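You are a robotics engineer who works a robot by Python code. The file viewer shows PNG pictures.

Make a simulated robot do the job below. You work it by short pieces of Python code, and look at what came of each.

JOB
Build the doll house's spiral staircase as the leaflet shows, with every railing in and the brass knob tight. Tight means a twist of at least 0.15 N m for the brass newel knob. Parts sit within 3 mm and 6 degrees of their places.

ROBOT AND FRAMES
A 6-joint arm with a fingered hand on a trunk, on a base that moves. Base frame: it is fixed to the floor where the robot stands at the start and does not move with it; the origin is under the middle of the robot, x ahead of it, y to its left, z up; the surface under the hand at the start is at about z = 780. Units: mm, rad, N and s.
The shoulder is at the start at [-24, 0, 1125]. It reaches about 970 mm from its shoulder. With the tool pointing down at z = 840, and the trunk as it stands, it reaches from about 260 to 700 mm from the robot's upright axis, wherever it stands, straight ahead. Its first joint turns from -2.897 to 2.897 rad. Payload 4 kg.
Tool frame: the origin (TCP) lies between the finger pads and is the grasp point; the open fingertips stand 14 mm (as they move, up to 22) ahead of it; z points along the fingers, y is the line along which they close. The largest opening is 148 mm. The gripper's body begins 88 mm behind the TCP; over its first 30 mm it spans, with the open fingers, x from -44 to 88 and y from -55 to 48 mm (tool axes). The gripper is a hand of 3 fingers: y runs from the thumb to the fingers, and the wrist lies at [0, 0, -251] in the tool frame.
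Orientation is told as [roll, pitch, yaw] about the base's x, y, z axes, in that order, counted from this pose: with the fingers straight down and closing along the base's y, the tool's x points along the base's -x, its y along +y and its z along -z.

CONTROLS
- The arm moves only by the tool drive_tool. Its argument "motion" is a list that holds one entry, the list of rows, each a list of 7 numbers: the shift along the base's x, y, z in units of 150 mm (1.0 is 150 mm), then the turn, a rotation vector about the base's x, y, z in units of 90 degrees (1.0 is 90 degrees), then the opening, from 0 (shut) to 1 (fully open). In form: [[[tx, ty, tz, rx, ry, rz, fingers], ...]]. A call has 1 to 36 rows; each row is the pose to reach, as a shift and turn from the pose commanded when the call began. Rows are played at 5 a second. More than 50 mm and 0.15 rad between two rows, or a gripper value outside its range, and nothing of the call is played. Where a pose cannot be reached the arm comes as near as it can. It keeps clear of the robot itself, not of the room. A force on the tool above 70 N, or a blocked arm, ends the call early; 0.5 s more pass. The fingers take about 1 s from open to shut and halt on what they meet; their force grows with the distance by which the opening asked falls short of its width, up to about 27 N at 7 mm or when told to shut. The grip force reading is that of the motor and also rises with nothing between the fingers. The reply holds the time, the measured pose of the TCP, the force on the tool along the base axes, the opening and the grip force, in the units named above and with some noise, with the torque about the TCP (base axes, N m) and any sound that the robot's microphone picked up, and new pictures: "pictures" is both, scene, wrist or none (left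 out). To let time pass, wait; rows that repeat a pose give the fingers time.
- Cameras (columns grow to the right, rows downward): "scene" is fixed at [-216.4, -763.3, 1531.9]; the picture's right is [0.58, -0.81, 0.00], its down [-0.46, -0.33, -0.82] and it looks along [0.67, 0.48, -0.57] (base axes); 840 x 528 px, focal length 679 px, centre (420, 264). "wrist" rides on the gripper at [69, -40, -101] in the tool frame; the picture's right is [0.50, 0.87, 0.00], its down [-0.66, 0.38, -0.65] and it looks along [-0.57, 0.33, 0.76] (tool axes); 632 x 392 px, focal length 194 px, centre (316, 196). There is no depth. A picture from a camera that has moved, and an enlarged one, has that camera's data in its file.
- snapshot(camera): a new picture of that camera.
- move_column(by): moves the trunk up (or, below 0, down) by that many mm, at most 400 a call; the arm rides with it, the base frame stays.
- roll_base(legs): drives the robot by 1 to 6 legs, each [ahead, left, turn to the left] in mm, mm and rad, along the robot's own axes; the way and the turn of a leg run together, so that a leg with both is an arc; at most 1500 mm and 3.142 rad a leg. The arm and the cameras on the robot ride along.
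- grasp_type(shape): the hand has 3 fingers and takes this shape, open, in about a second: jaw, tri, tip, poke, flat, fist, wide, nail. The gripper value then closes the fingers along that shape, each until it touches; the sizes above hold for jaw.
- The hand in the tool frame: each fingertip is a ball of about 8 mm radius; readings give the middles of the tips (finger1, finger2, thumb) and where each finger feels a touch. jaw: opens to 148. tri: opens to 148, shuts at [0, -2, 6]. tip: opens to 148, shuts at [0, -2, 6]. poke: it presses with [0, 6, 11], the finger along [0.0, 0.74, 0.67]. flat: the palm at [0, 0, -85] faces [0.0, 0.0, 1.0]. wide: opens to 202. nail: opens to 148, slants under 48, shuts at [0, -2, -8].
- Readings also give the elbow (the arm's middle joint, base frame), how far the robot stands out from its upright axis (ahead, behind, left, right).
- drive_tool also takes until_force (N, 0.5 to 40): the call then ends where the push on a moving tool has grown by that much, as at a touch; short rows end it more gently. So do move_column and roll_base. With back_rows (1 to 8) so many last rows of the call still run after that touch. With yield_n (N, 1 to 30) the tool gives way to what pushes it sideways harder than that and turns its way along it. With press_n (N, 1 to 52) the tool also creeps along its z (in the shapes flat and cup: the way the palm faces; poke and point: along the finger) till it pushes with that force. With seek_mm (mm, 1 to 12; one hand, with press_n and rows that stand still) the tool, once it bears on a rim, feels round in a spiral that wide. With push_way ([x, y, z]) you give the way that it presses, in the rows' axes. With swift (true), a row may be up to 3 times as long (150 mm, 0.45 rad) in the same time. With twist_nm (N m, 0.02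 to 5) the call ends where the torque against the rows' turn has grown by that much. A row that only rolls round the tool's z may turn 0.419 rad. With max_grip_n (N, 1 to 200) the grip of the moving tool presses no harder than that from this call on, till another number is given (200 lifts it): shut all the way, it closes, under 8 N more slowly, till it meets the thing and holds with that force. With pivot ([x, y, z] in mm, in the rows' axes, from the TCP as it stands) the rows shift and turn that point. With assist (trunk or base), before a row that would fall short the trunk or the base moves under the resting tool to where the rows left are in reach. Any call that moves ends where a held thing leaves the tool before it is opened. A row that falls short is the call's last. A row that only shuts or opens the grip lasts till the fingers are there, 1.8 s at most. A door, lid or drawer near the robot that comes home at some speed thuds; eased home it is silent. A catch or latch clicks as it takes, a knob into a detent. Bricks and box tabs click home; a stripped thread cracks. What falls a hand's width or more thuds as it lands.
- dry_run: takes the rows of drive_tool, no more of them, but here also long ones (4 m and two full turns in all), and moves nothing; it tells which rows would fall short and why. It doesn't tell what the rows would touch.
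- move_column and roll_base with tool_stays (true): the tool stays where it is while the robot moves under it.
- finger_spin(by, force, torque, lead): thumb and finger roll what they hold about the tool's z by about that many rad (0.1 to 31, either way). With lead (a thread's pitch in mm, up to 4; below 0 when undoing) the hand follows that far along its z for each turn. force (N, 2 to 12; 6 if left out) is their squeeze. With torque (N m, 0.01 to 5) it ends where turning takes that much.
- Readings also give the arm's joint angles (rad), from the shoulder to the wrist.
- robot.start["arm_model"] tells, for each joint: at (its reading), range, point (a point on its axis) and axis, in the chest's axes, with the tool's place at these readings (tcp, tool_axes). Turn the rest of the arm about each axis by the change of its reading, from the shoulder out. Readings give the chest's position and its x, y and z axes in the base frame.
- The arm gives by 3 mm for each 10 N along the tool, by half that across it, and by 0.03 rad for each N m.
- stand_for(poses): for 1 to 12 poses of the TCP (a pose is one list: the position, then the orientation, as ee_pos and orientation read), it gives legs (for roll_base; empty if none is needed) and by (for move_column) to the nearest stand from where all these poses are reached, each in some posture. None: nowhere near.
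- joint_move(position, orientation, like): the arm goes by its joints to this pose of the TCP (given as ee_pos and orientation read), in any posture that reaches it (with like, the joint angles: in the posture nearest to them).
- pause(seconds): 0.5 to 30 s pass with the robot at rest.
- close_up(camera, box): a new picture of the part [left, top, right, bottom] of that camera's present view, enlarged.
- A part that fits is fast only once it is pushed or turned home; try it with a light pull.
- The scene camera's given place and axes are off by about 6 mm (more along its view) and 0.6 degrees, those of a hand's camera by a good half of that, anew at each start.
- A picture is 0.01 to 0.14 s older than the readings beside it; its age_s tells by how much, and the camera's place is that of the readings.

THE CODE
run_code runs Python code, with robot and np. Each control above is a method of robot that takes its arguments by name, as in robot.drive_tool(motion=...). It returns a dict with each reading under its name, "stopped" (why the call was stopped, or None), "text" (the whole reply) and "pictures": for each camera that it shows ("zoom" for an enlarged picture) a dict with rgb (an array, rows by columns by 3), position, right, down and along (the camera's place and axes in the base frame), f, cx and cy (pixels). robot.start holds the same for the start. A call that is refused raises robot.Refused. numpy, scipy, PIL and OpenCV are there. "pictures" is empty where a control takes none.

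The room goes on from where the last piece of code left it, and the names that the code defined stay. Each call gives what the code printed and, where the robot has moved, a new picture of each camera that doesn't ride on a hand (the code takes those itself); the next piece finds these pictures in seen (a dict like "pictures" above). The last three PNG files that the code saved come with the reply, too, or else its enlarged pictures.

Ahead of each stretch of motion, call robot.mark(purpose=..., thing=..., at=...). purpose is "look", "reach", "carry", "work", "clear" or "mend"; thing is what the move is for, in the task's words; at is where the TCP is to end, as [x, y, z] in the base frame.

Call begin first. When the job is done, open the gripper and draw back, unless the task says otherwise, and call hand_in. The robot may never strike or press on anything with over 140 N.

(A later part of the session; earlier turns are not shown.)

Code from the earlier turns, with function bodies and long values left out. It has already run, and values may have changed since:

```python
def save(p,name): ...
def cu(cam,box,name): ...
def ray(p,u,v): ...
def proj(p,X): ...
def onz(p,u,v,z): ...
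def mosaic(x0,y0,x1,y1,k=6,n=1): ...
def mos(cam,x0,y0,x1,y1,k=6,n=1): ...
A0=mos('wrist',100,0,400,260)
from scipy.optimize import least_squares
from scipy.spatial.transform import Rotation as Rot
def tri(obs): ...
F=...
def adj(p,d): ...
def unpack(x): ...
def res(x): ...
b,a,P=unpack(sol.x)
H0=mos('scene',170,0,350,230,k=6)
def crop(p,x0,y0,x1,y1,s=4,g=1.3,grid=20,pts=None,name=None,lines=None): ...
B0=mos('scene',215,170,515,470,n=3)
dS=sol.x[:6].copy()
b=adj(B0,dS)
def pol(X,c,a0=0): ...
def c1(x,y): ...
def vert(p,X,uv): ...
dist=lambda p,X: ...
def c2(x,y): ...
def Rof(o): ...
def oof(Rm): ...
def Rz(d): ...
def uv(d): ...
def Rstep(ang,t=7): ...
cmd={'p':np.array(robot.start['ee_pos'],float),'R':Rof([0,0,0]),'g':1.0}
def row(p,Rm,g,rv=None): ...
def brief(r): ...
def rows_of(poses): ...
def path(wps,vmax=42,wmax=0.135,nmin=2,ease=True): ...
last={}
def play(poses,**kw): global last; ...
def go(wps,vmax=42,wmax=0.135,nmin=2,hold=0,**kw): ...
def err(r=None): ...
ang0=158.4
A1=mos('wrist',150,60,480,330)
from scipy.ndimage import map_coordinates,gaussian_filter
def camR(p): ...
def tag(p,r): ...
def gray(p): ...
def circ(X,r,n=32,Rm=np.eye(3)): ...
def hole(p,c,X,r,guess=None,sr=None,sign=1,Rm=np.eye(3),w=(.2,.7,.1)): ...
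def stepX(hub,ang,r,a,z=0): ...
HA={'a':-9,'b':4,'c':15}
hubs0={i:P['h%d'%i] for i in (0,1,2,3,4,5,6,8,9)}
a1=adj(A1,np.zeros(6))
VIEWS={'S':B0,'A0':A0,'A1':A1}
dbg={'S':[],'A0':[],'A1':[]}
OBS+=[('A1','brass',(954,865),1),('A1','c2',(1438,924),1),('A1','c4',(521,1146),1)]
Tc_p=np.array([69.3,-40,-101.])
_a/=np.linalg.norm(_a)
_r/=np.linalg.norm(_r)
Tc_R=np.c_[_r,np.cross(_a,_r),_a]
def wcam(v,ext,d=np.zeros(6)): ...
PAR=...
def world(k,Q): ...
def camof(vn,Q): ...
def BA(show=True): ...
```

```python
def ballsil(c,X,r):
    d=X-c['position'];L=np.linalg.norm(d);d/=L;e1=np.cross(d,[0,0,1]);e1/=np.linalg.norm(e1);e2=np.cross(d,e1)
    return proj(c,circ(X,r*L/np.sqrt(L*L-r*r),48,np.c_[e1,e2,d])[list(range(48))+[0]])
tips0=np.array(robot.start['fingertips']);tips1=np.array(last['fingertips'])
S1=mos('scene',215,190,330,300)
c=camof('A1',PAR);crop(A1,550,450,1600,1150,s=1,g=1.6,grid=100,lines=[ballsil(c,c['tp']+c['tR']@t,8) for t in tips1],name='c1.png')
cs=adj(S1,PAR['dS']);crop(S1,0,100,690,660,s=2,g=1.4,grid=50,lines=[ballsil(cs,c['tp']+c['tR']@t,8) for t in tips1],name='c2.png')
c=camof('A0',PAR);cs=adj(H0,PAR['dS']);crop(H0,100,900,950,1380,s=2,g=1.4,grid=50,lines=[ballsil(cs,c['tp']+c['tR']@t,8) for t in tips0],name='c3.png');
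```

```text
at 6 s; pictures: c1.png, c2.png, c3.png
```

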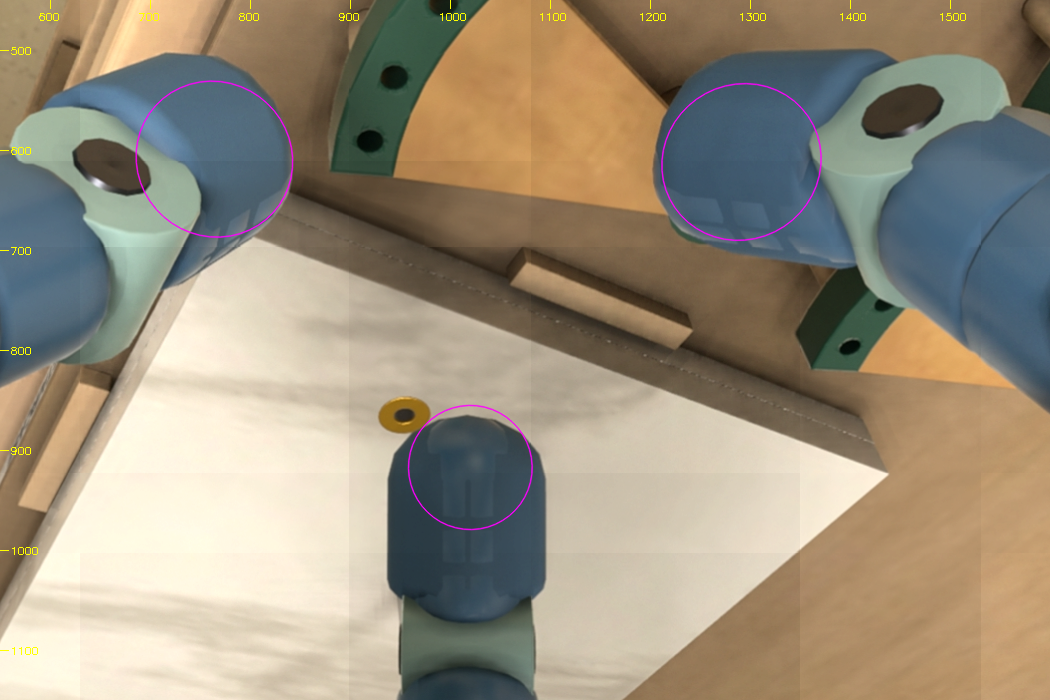

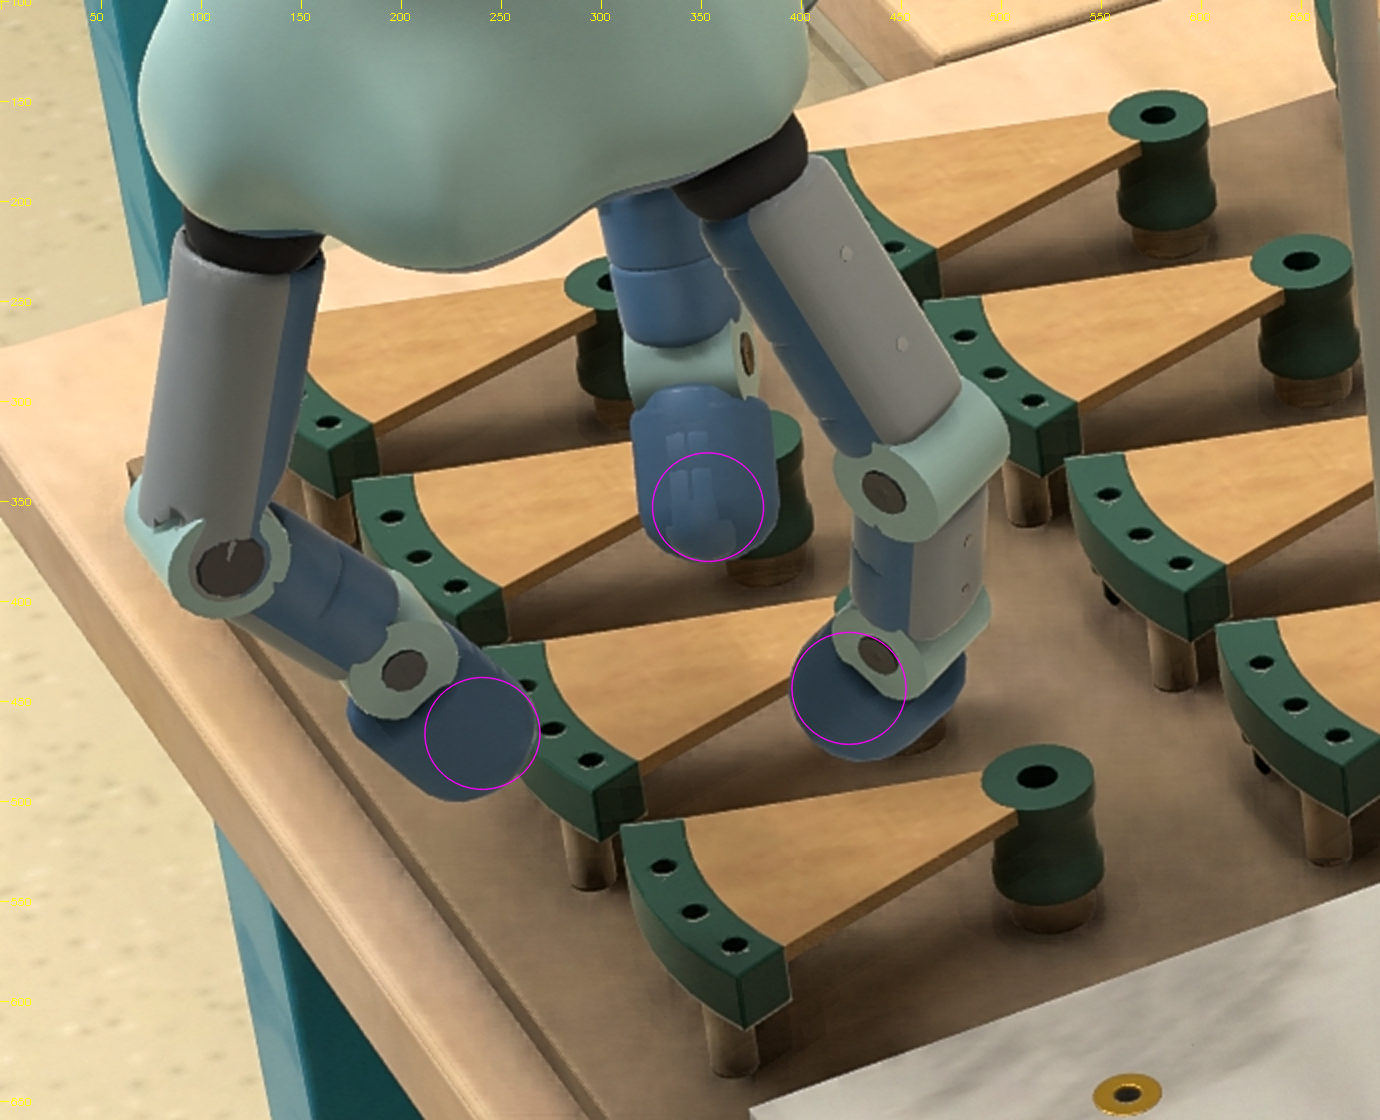

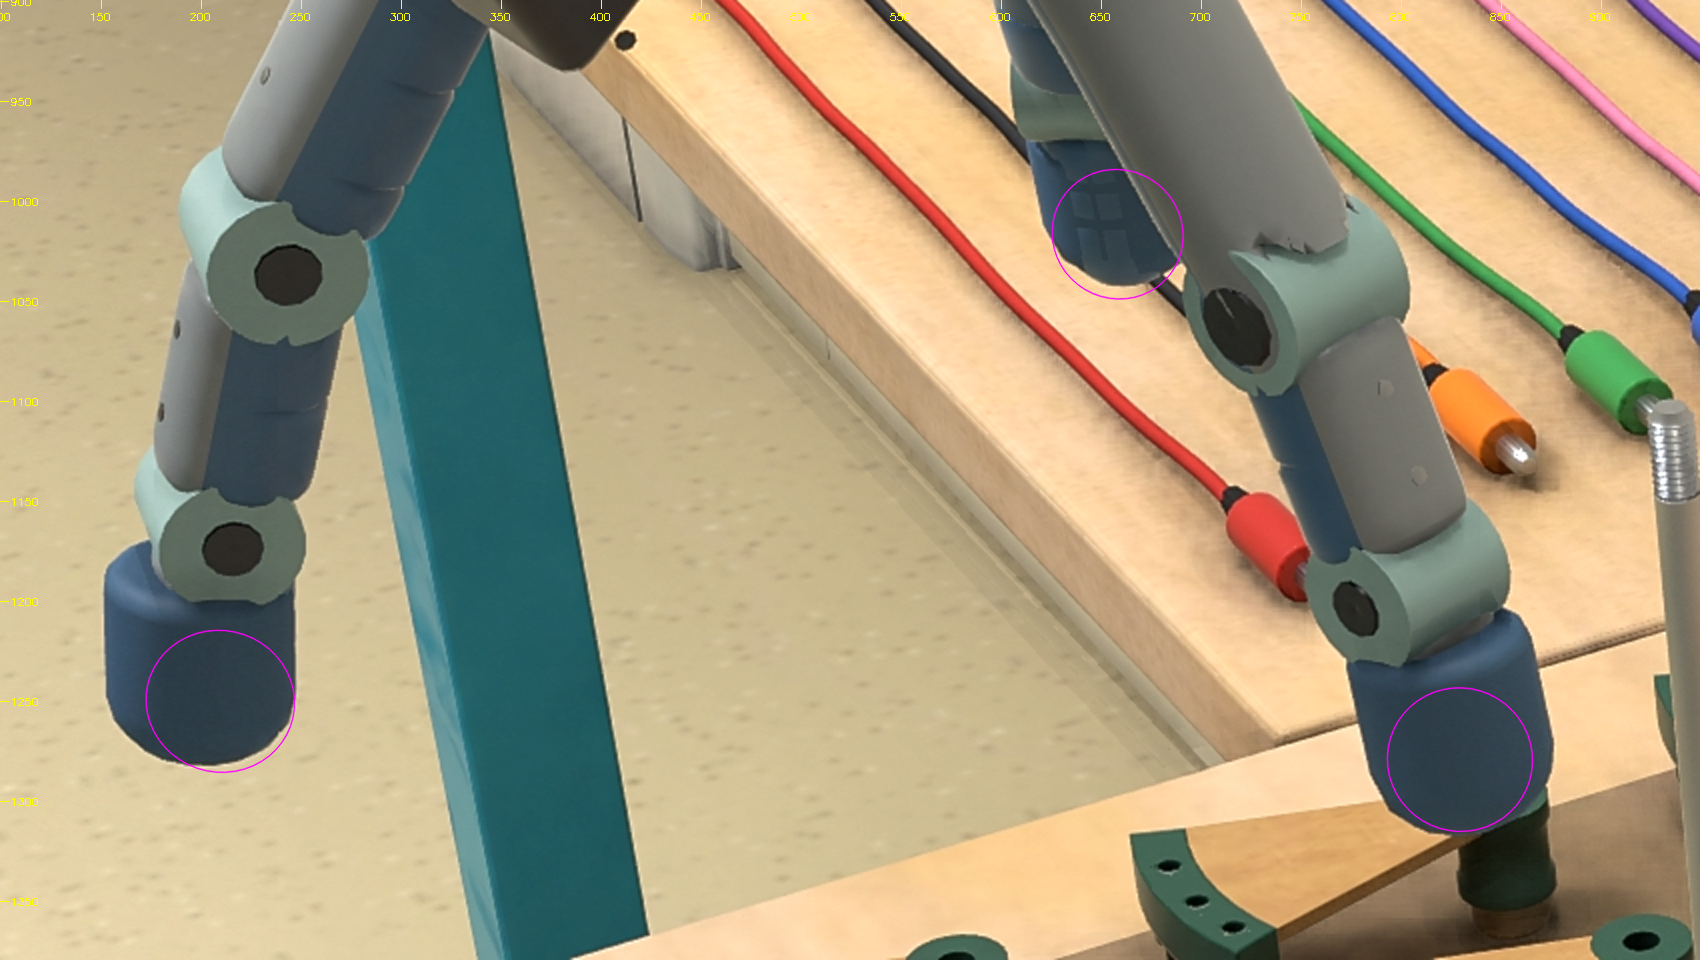

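```python
ZOFF=-0.7
def steppose(i): s=PAR[f's{i}'];return np.r_[s[:2],PAR['zt'][0]+ZOFF],s[2]
def gripTCP(hub,ang,t=7):
    Rg=Rstep(ang,t);C=hub+45.05*uv(ang)+[0,0,-2.6];return C-6*Rg[:,2],Rg
hub,ang=steppose(0);pg,Rg=gripTCP(hub,ang);print(pg)
robot.mark(purpose='reach',thing='step 1',at=list(map(float,pg)))
r=go([(pg+[0,0,14],Rg,44/148),(pg,Rg,42/148)],vmax=16)
print(brief(r),r['fingertips'],err())
A2=tag(mos('wrist',220,40,440,250),r);S2=mos('scene',225,215,330,305)
c=wcam(A2,PAR['ext']);tips=np.array(r['fingertips'])
crop(A2,0,0,1320,1260,s=1,g=1.6,grid=100,name='c1.png')
cs=adj(S2,PAR['dS']);crop(S2,0,0,630,540,s=2,g=1.4,grid=50,lines=[ballsil(cs,c['tp']+c['tR']@t,8) for t in tips],name='c2.png');
```

```text
[420.41277635  -3.00813663 818.18950058]
stopped=None ee_pos=[420.1, -2.4, 817.7] orientation=[0.123, 0.0, -1.946] force=[0.2, 0.1, -0.7] torque=[0.02, 0.01, 0.01] grip_width=40.1 gripper_force=0.1 [[24.0, 13.6, 6.4], [-24.3, 12.4, 5.5], [0.2, -28.7, 6.7]] (array([-0.31,  0.61, -0.49]), array([-0.02, -0.04,  0.16]))
at 7 s; pictures: scene, c1.png, c2.png
```

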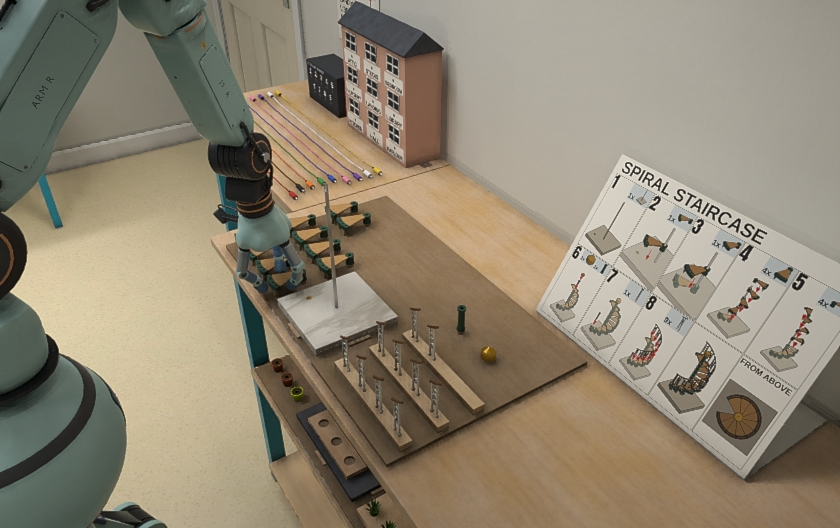

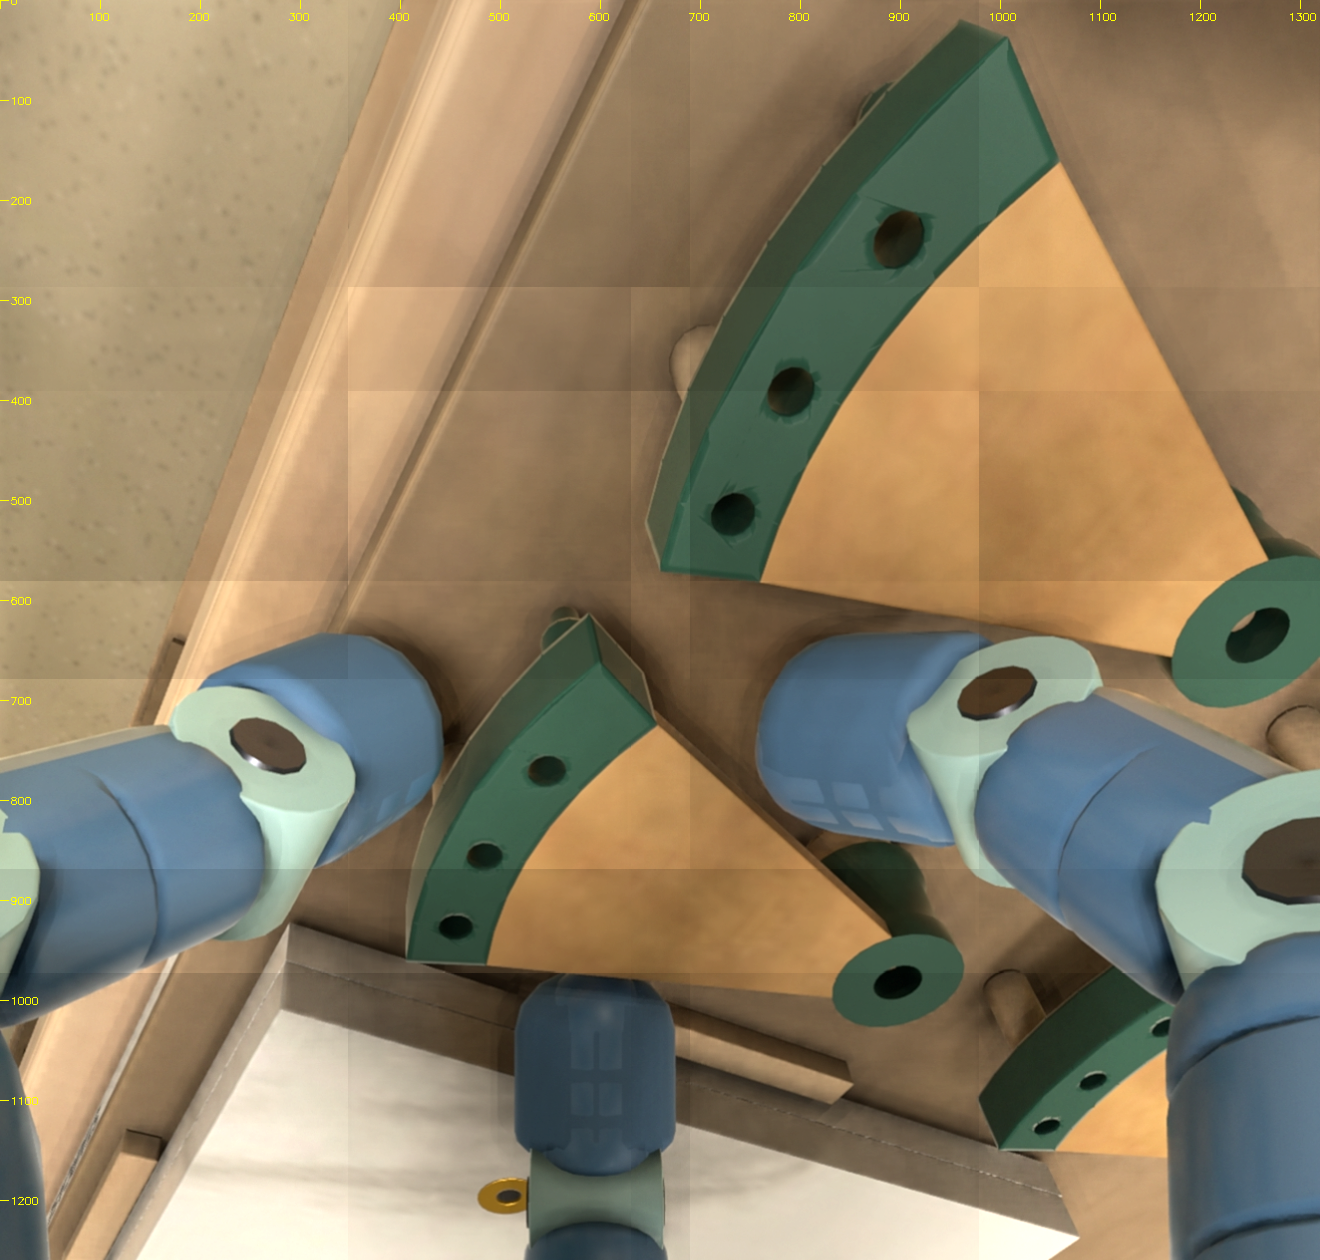

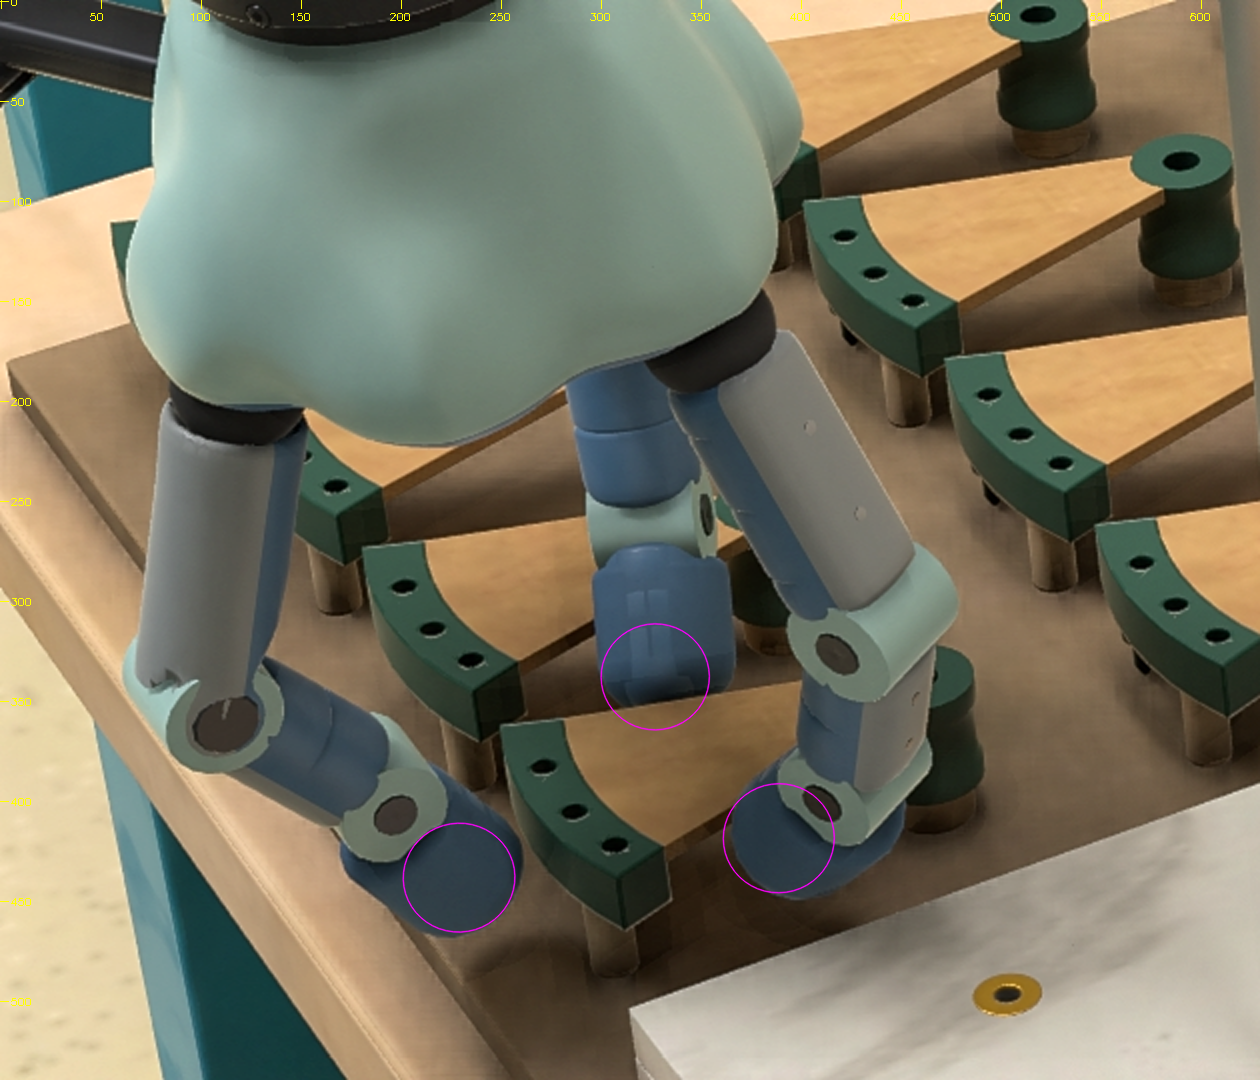

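```python
GEO=dict(Ri=52.5,al=21.,Rhub=8.33,Rh=56.86,rh=1.77,rb=3.08,off=0.)
def stepmodel(G=GEO):
    # local frame: origin hub top, x outward, z up. returns pts, inside-normals (3D), channel ids
    Pn=[];Nn=[];Ch=[]
    for a_ in np.linspace(-19.5,19.5,30): Pn.append(G['Ri']*uv(a_));Nn.append(-uv(a_));Ch.append(0)
    for s in(-1,1):
        for r_ in np.linspace(11,50.5,30): Pn.append(r_*uv(s*G['al'])+G['off']*uv(s*(G['al']+90)));Nn.append(uv(s*(G['al']-90)));Ch.append(0)
    for a_ in np.linspace(-14,14,6): Pn.append(G['Rhub']*uv(a_));Nn.append(uv(a_));Ch.append(0)
    for h in HA.values():
        for a_ in np.arange(0,360,30): Pn.append(G['Rh']*uv(h)+G['rh']*uv(a_));Nn.append(uv(a_));Ch.append(1)
    for a_ in np.arange(0,360,15): Pn.append(G['rb']*uv(a_));Nn.append(uv(a_));Ch.append(1)
    return np.array(Pn),np.array(Nn),np.array(Ch)
CHW=np.array([[1,0,-.8],[-.2,1,.2]])
def edges(p,c,Xw,Nw,Ch,sr,CHW=CHW,thr=6):
    G=gray(p);U=proj(c,Xw);Tw=np.cross(Nw,getattr(edges,'up',[0,0,1.]));T=proj(c,Xw+.01*Tw)-U;N=np.c_[T[:,1],-T[:,0]];N/=np.linalg.norm(N,axis=1)[:,None]
    N*=np.sign((N*(proj(c,Xw+.01*Nw)-U)).sum(1))[:,None]
    s=np.arange(-sr,sr+.01,.25);Q=U[:,None]+s[None,:,None]*N[:,None]
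    def samp(Q): return sum(CHW[Ch,k][:,None]*map_coordinates(G[...,k],[Q[...,1],Q[...,0]],order=1,mode='nearest') for k in range(3))
    g=samp(Q+N[:,None])-samp(Q-N[:,None]);j=g.argmax(1);m=g.max(1)
    ok=(m>np.where(Ch==0,2*thr,thr))&(j>0)&(j<len(s)-1)&(U[:,0]>sr)&(U[:,1]>sr)&(U[:,0]<G.shape[1]-sr)&(U[:,1]<G.shape[0]-sr)
    return U+s[j][:,None]*N,N,ok
def fitstep(pcs,t0,R0_,srs=(25,12,5,3),flat=False,geo=False,prior=None):
    """pcs: list of (picture,camera). pose of step in the cameras' frame"""
    t=np.array(t0,float);Rm=R0_.copy();G=dict(GEO);gk=['Ri','al','off','Rhub'] if geo else []
    for sr in srs:
        Pn,Nn,Ch=stepmodel(G);edges.up=Rm[:,2]
        ms=[edges(p,c,Pn@Rm.T+t,Nn@Rm.T,Ch,sr*(1 if p['cam']=='wrist' else .5)) for p,c in pcs]
        def res(x):
            Pq=stepmodel({**G,**dict(zip(gk,x[6:]))})[0] if geo else Pn
            X=Pq@(Rot.from_rotvec(x[3:6]).as_matrix()@Rm).T+t+x[:3]
            r=[((proj(c,X)-E)*N).sum(1)[ok] for (p,c),(E,N,ok) in zip(pcs,ms)]
            return np.r_[np.concatenate(r),x[3:5]*(1e4 if flat else 30 if sr>6 else 3),x[2]*(.3 if sr>6 else .03)]
        f=least_squares(res,np.r_[np.zeros(6),[G[k] for k in gk]],loss='cauchy',f_scale=max(.6,sr/6),x_scale=np.r_[1,1,1,.02,.02,.02,[1]*len(gk)])
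        t=t+f.x[:3];Rm=Rot.from_rotvec(f.x[3:6]).as_matrix()@Rm;G.update(zip(gk,f.x[6:]))
    q=f.fun[:-3];return t,Rm,dict(n=int((np.abs(q)<1.5).sum()),tot=len(q),rms=float(np.sqrt(np.mean(q[np.abs(q)<1.5]**2)).round(2)),G=G if geo else None)
def eul(Rm): return Rot.from_matrix(Rm).as_euler('xyz',degrees=True).round(2)
c=wcam(A2,PAR['ext'])
for i in(0,1):
    h,an=steppose(i)
    for kw in({},dict(flat=True,geo=True)):
        t,Rm,info=fitstep([(A2,c)],h,Rz(an),**kw);print(i,t.round(2),eul(Rm),info,h.round(2))
for i in(0,1,5):
    h,an=steppose(i);t,Rm,info=fitstep([(A1,camof('A1',PAR)),(B0,camof('S',PAR)),(A0,camof('A0',PAR))],h+[0,0,.7],Rz(an),srs=(5,3,3),geo=True);print(i,t.round(2),eul(Rm),info)
```

```text
0 [461.83 -19.63 814.81] [  0.47  -0.16 157.99] {'n': 92, 'tot': 100, 'rms': 0.52, 'G': None} [462.96 -19.9  814.83]
0 [461.59 -19.22 815.19] [ -0.     0.   158.17] {'n': 135, 'tot': 146, 'rms': 0.41, 'G': {'Ri': np.float64(52.24044442001344), 'al': np.float64(16.791420144888885), 'Rhub': np.float64(8.43521288912782), 'Rh': 56.86, 'rh': 1.77, 'rb': 3.08, 'off': np.float64(3.8182605708394792)}} [462.96 -19.9  814.83]
1 [481.67  31.65 815.4 ] [  0.38  -0.91 157.94] {'n': 72, 'tot': 90, 'rms': 0.58, 'G': None} [483.18  30.92 814.83]
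1 [481.77  31.61 815.28] [  0.     0.   158.25] {'n': 125, 'tot': 135, 'rms': 0.37, 'G': {'Ri': np.float64(52.17543636098434), 'al': np.float64(16.82300787469052), 'Rhub': np.float64(8.424900373828086), 'Rh': 56.86, 'rh': 1.77, 'rb': 3.08, 'off': np.float64(3.7621134317328333)}} [483.18  30.92 814.83]
0 [462.94 -19.99 815.39] [ -0.21  -0.1  158.28] {'n': 423, 'tot': 425, 'rms': 0.42, 'G': {'Ri': np.float64(52.39801556674541), 'al': np.float64(16.823654852439653), 'Rhub': np.float64(8.305692674388268), 'Rh': 56.86, 'rh': 1.77, 'rb': 3.08, 'off': np.float64(3.8253432779409526)}}
1 [483.21  30.94 815.42] [ -0.36  -0.09 158.33] {'n': 432, 'tot': 455, 'rms': 0.35, 'G': {'Ri': np.float64(52.376405018485116), 'al': np.float64(16.779545307258804), 'Rhub': np.float64(8.391822095722308), 'Rh': 56.86, 'rh': 1.77, 'rb': 3.08, 'off': np.float64(3.808835231010507)}}
5 [573.94  -5.27 815.49] [ -0.19  -0.03 158.29] {'n': 450, 'tot': 453, 'rms': 0.39, 'G': {'Ri': np.float64(52.44040963281329), 'al': np.float64(16.842869027750016), 'Rhub': np.float64(8.36569284370957), 'Rh': 56.86, 'rh': 1.77, 'rb': 3.08, 'off': np.float64(3.771712026979565)}}
at 7 s; pictures: none, as the robot has not moved
```

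```python
GEO.update(Ri=52.3,al=16.8,off=3.8,Rhub=8.38)
def gripTCP(hub,ang,t=7):
    Rg=Rstep(ang,t);C=hub+44.2*uv(ang)+[0,0,-2.6];return C-6*Rg[:,2],Rg
def still(g,n=1,**kw): return play([(cmd['p'].copy(),cmd['R'].copy(),g)]*n,**kw)
robot.mark(purpose='reach',thing='step 1',at=list(map(float,cmd['p'])))
r=still(0,1,max_grip_n=14);print(r['text'])
A3=tag(mos('wrist',270,120,400,225),r)
c=wcam(A3,PAR['ext']);h,an=steppose(0);t,Rm,info=fitstep([(A3,c)],h,Rz(an));print(t.round(2),eul(Rm),info)
crop(A3,0,0,780,630,s=1,g=1.6,grid=100,pts=proj(c,stepmodel()[0]@Rm.T+t),name='c1.png');
```

```text
t: 8.4
ee_pos: [419.6, -2.4, 817.8]
orientation: [0.123, 0.0, -1.946]
force: [-1.0, 1.2, 0.5]
mean force: [-0.44, 0.33, 0.09]
torque: [0.04, 0.04, 0.04]
grip_width: 30.0
gripper_force: 14.1
shape: jaw
fingertips: [[19.8, 9.3, 6.3], [-20.3, 11.1, 6.2], [-0.3, -22.2, 5.4]]
touch: [[14.5, 9.0, 6.3], [-14.4, 8.7, 5.5], [-0.1, -17.1, 6.0]]
joint angles: [-0.021, 0.579, 0.0, 2.117, -0.244, 0.206, 0.632]
elbow: [248.6, 4.6, 1385.1]
joints allow a turn about the tool's z of: [2.443, -3.665]
trunk travel left (down, up): [-275.0, 42.0]
robot x, y, heading: [-1.5, 1.8, -0.0]
stands out: [471.0, 278.0, 355.0, 260.0]
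chest position: [-54.0, -0.1, 1128.8]
chest axes: [[0.9912, 0.0, -0.1322], [0.0, 1.0, 0.0], [0.1322, 0.0, 0.9912]]
[461.88 -19.61 815.83] [ -0.07   0.05 158.44] {'n': 123, 'tot': 133, 'rms': 0.47, 'G': None}
at 8 s; pictures: scene, c1.png
```

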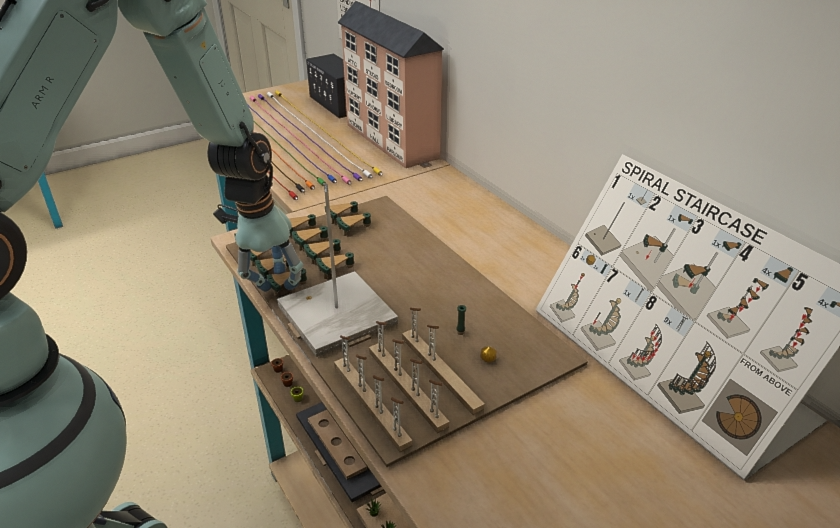

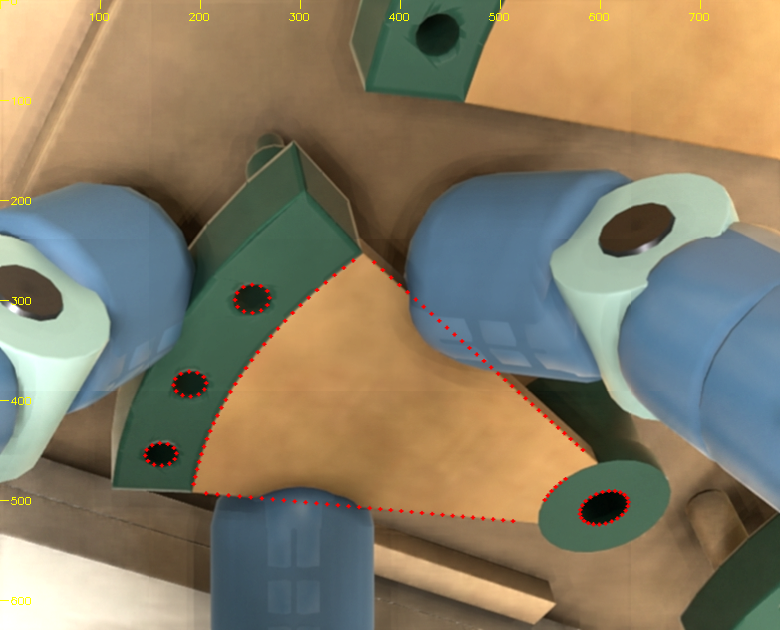

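```python
held={}
def setheld(c,t,Rm): held.update(t=c['tR'].T@(t-c['tp']),R=c['tR'].T@Rm)
def tcp_for(t,Rm): tR=Rm@held['R'].T;return np.array(t)-tR@held['t'],tR
setheld(c,t,Rm);print(held['t'],eul(held['R']))
PT=world('pt',PAR);ANG1=113.25
p_end,R_end=tcp_for(PT+[0,0,18+5],Rz(ANG1))
robot.mark(purpose='carry',thing='step 1',at=list(map(float,p_end)))
w1=(cmd['p']+[0,0,7],cmd['R'],0);w1b=(cmd['p']+[0,0,20],cmd['R'],0)
w2=tcp_for([448,-75,1030],Rz(125))+(0,);w3=tcp_for(PT+[3,12,30],Rz(ANG1+1))+(0,)
ps=[w1,w1b];c0=dict(cmd);cmd.update(p=w1b[0]);ps+=path([w2,w3,(p_end,R_end,0)]);cmd.update(c0)
r=play(ps+[ps[-1]]);print(brief(r),err())
A4=tag(mos('wrist',200,60,480,330),r);S4=mos('scene',270,140,370,220)
c=wcam(A4,PAR['ext']);t,Rm,info=fitstep([(A4,c)],c['tp']+c['tR']@held['t'],c['tR']@held['R']);print(t.round(2),eul(Rm),info,c['tR'].T@(t-c['tp']))
crop(A4,0,0,1680,1620,s=1,g=1.3,grid=100,pts=proj(c,np.r_[stepmodel()[0]@Rm.T+t,[world(k,PAR) for k in('pt','pb','c1','c2','c3','c4','brass')]]),name='c1.png')
cs=adj(S4,PAR['dS']);crop(S4,0,0,600,480,s=2,g=1.4,grid=50,pts=proj(cs,stepmodel()[0]@Rm.T+t),name='c2.png');
```

```text
[-0.51603139 45.05998589  7.55868556] [179.94   7.   -89.94]
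stopped=None ee_pos=[409.2, -92.0, 1070.6] orientation=[0.121, -0.004, -2.739] force=[0.3, -0.2, -0.3] torque=[-0.01, 0.0, -0.01] grip_width=30.9 gripper_force=13.4 (array([-1.46, -0.27, -0.42]), array([-0.  ,  0.17, -0.24]))
[ 426.96 -134.82 1069.44] [  0.57   0.57 112.97] {'n': 98, 'tot': 109, 'rms': 0.49, 'G': None} [-0.43178919 45.87391596  6.74727126]
at 11 s; pictures: scene, c1.png, c2.png
```

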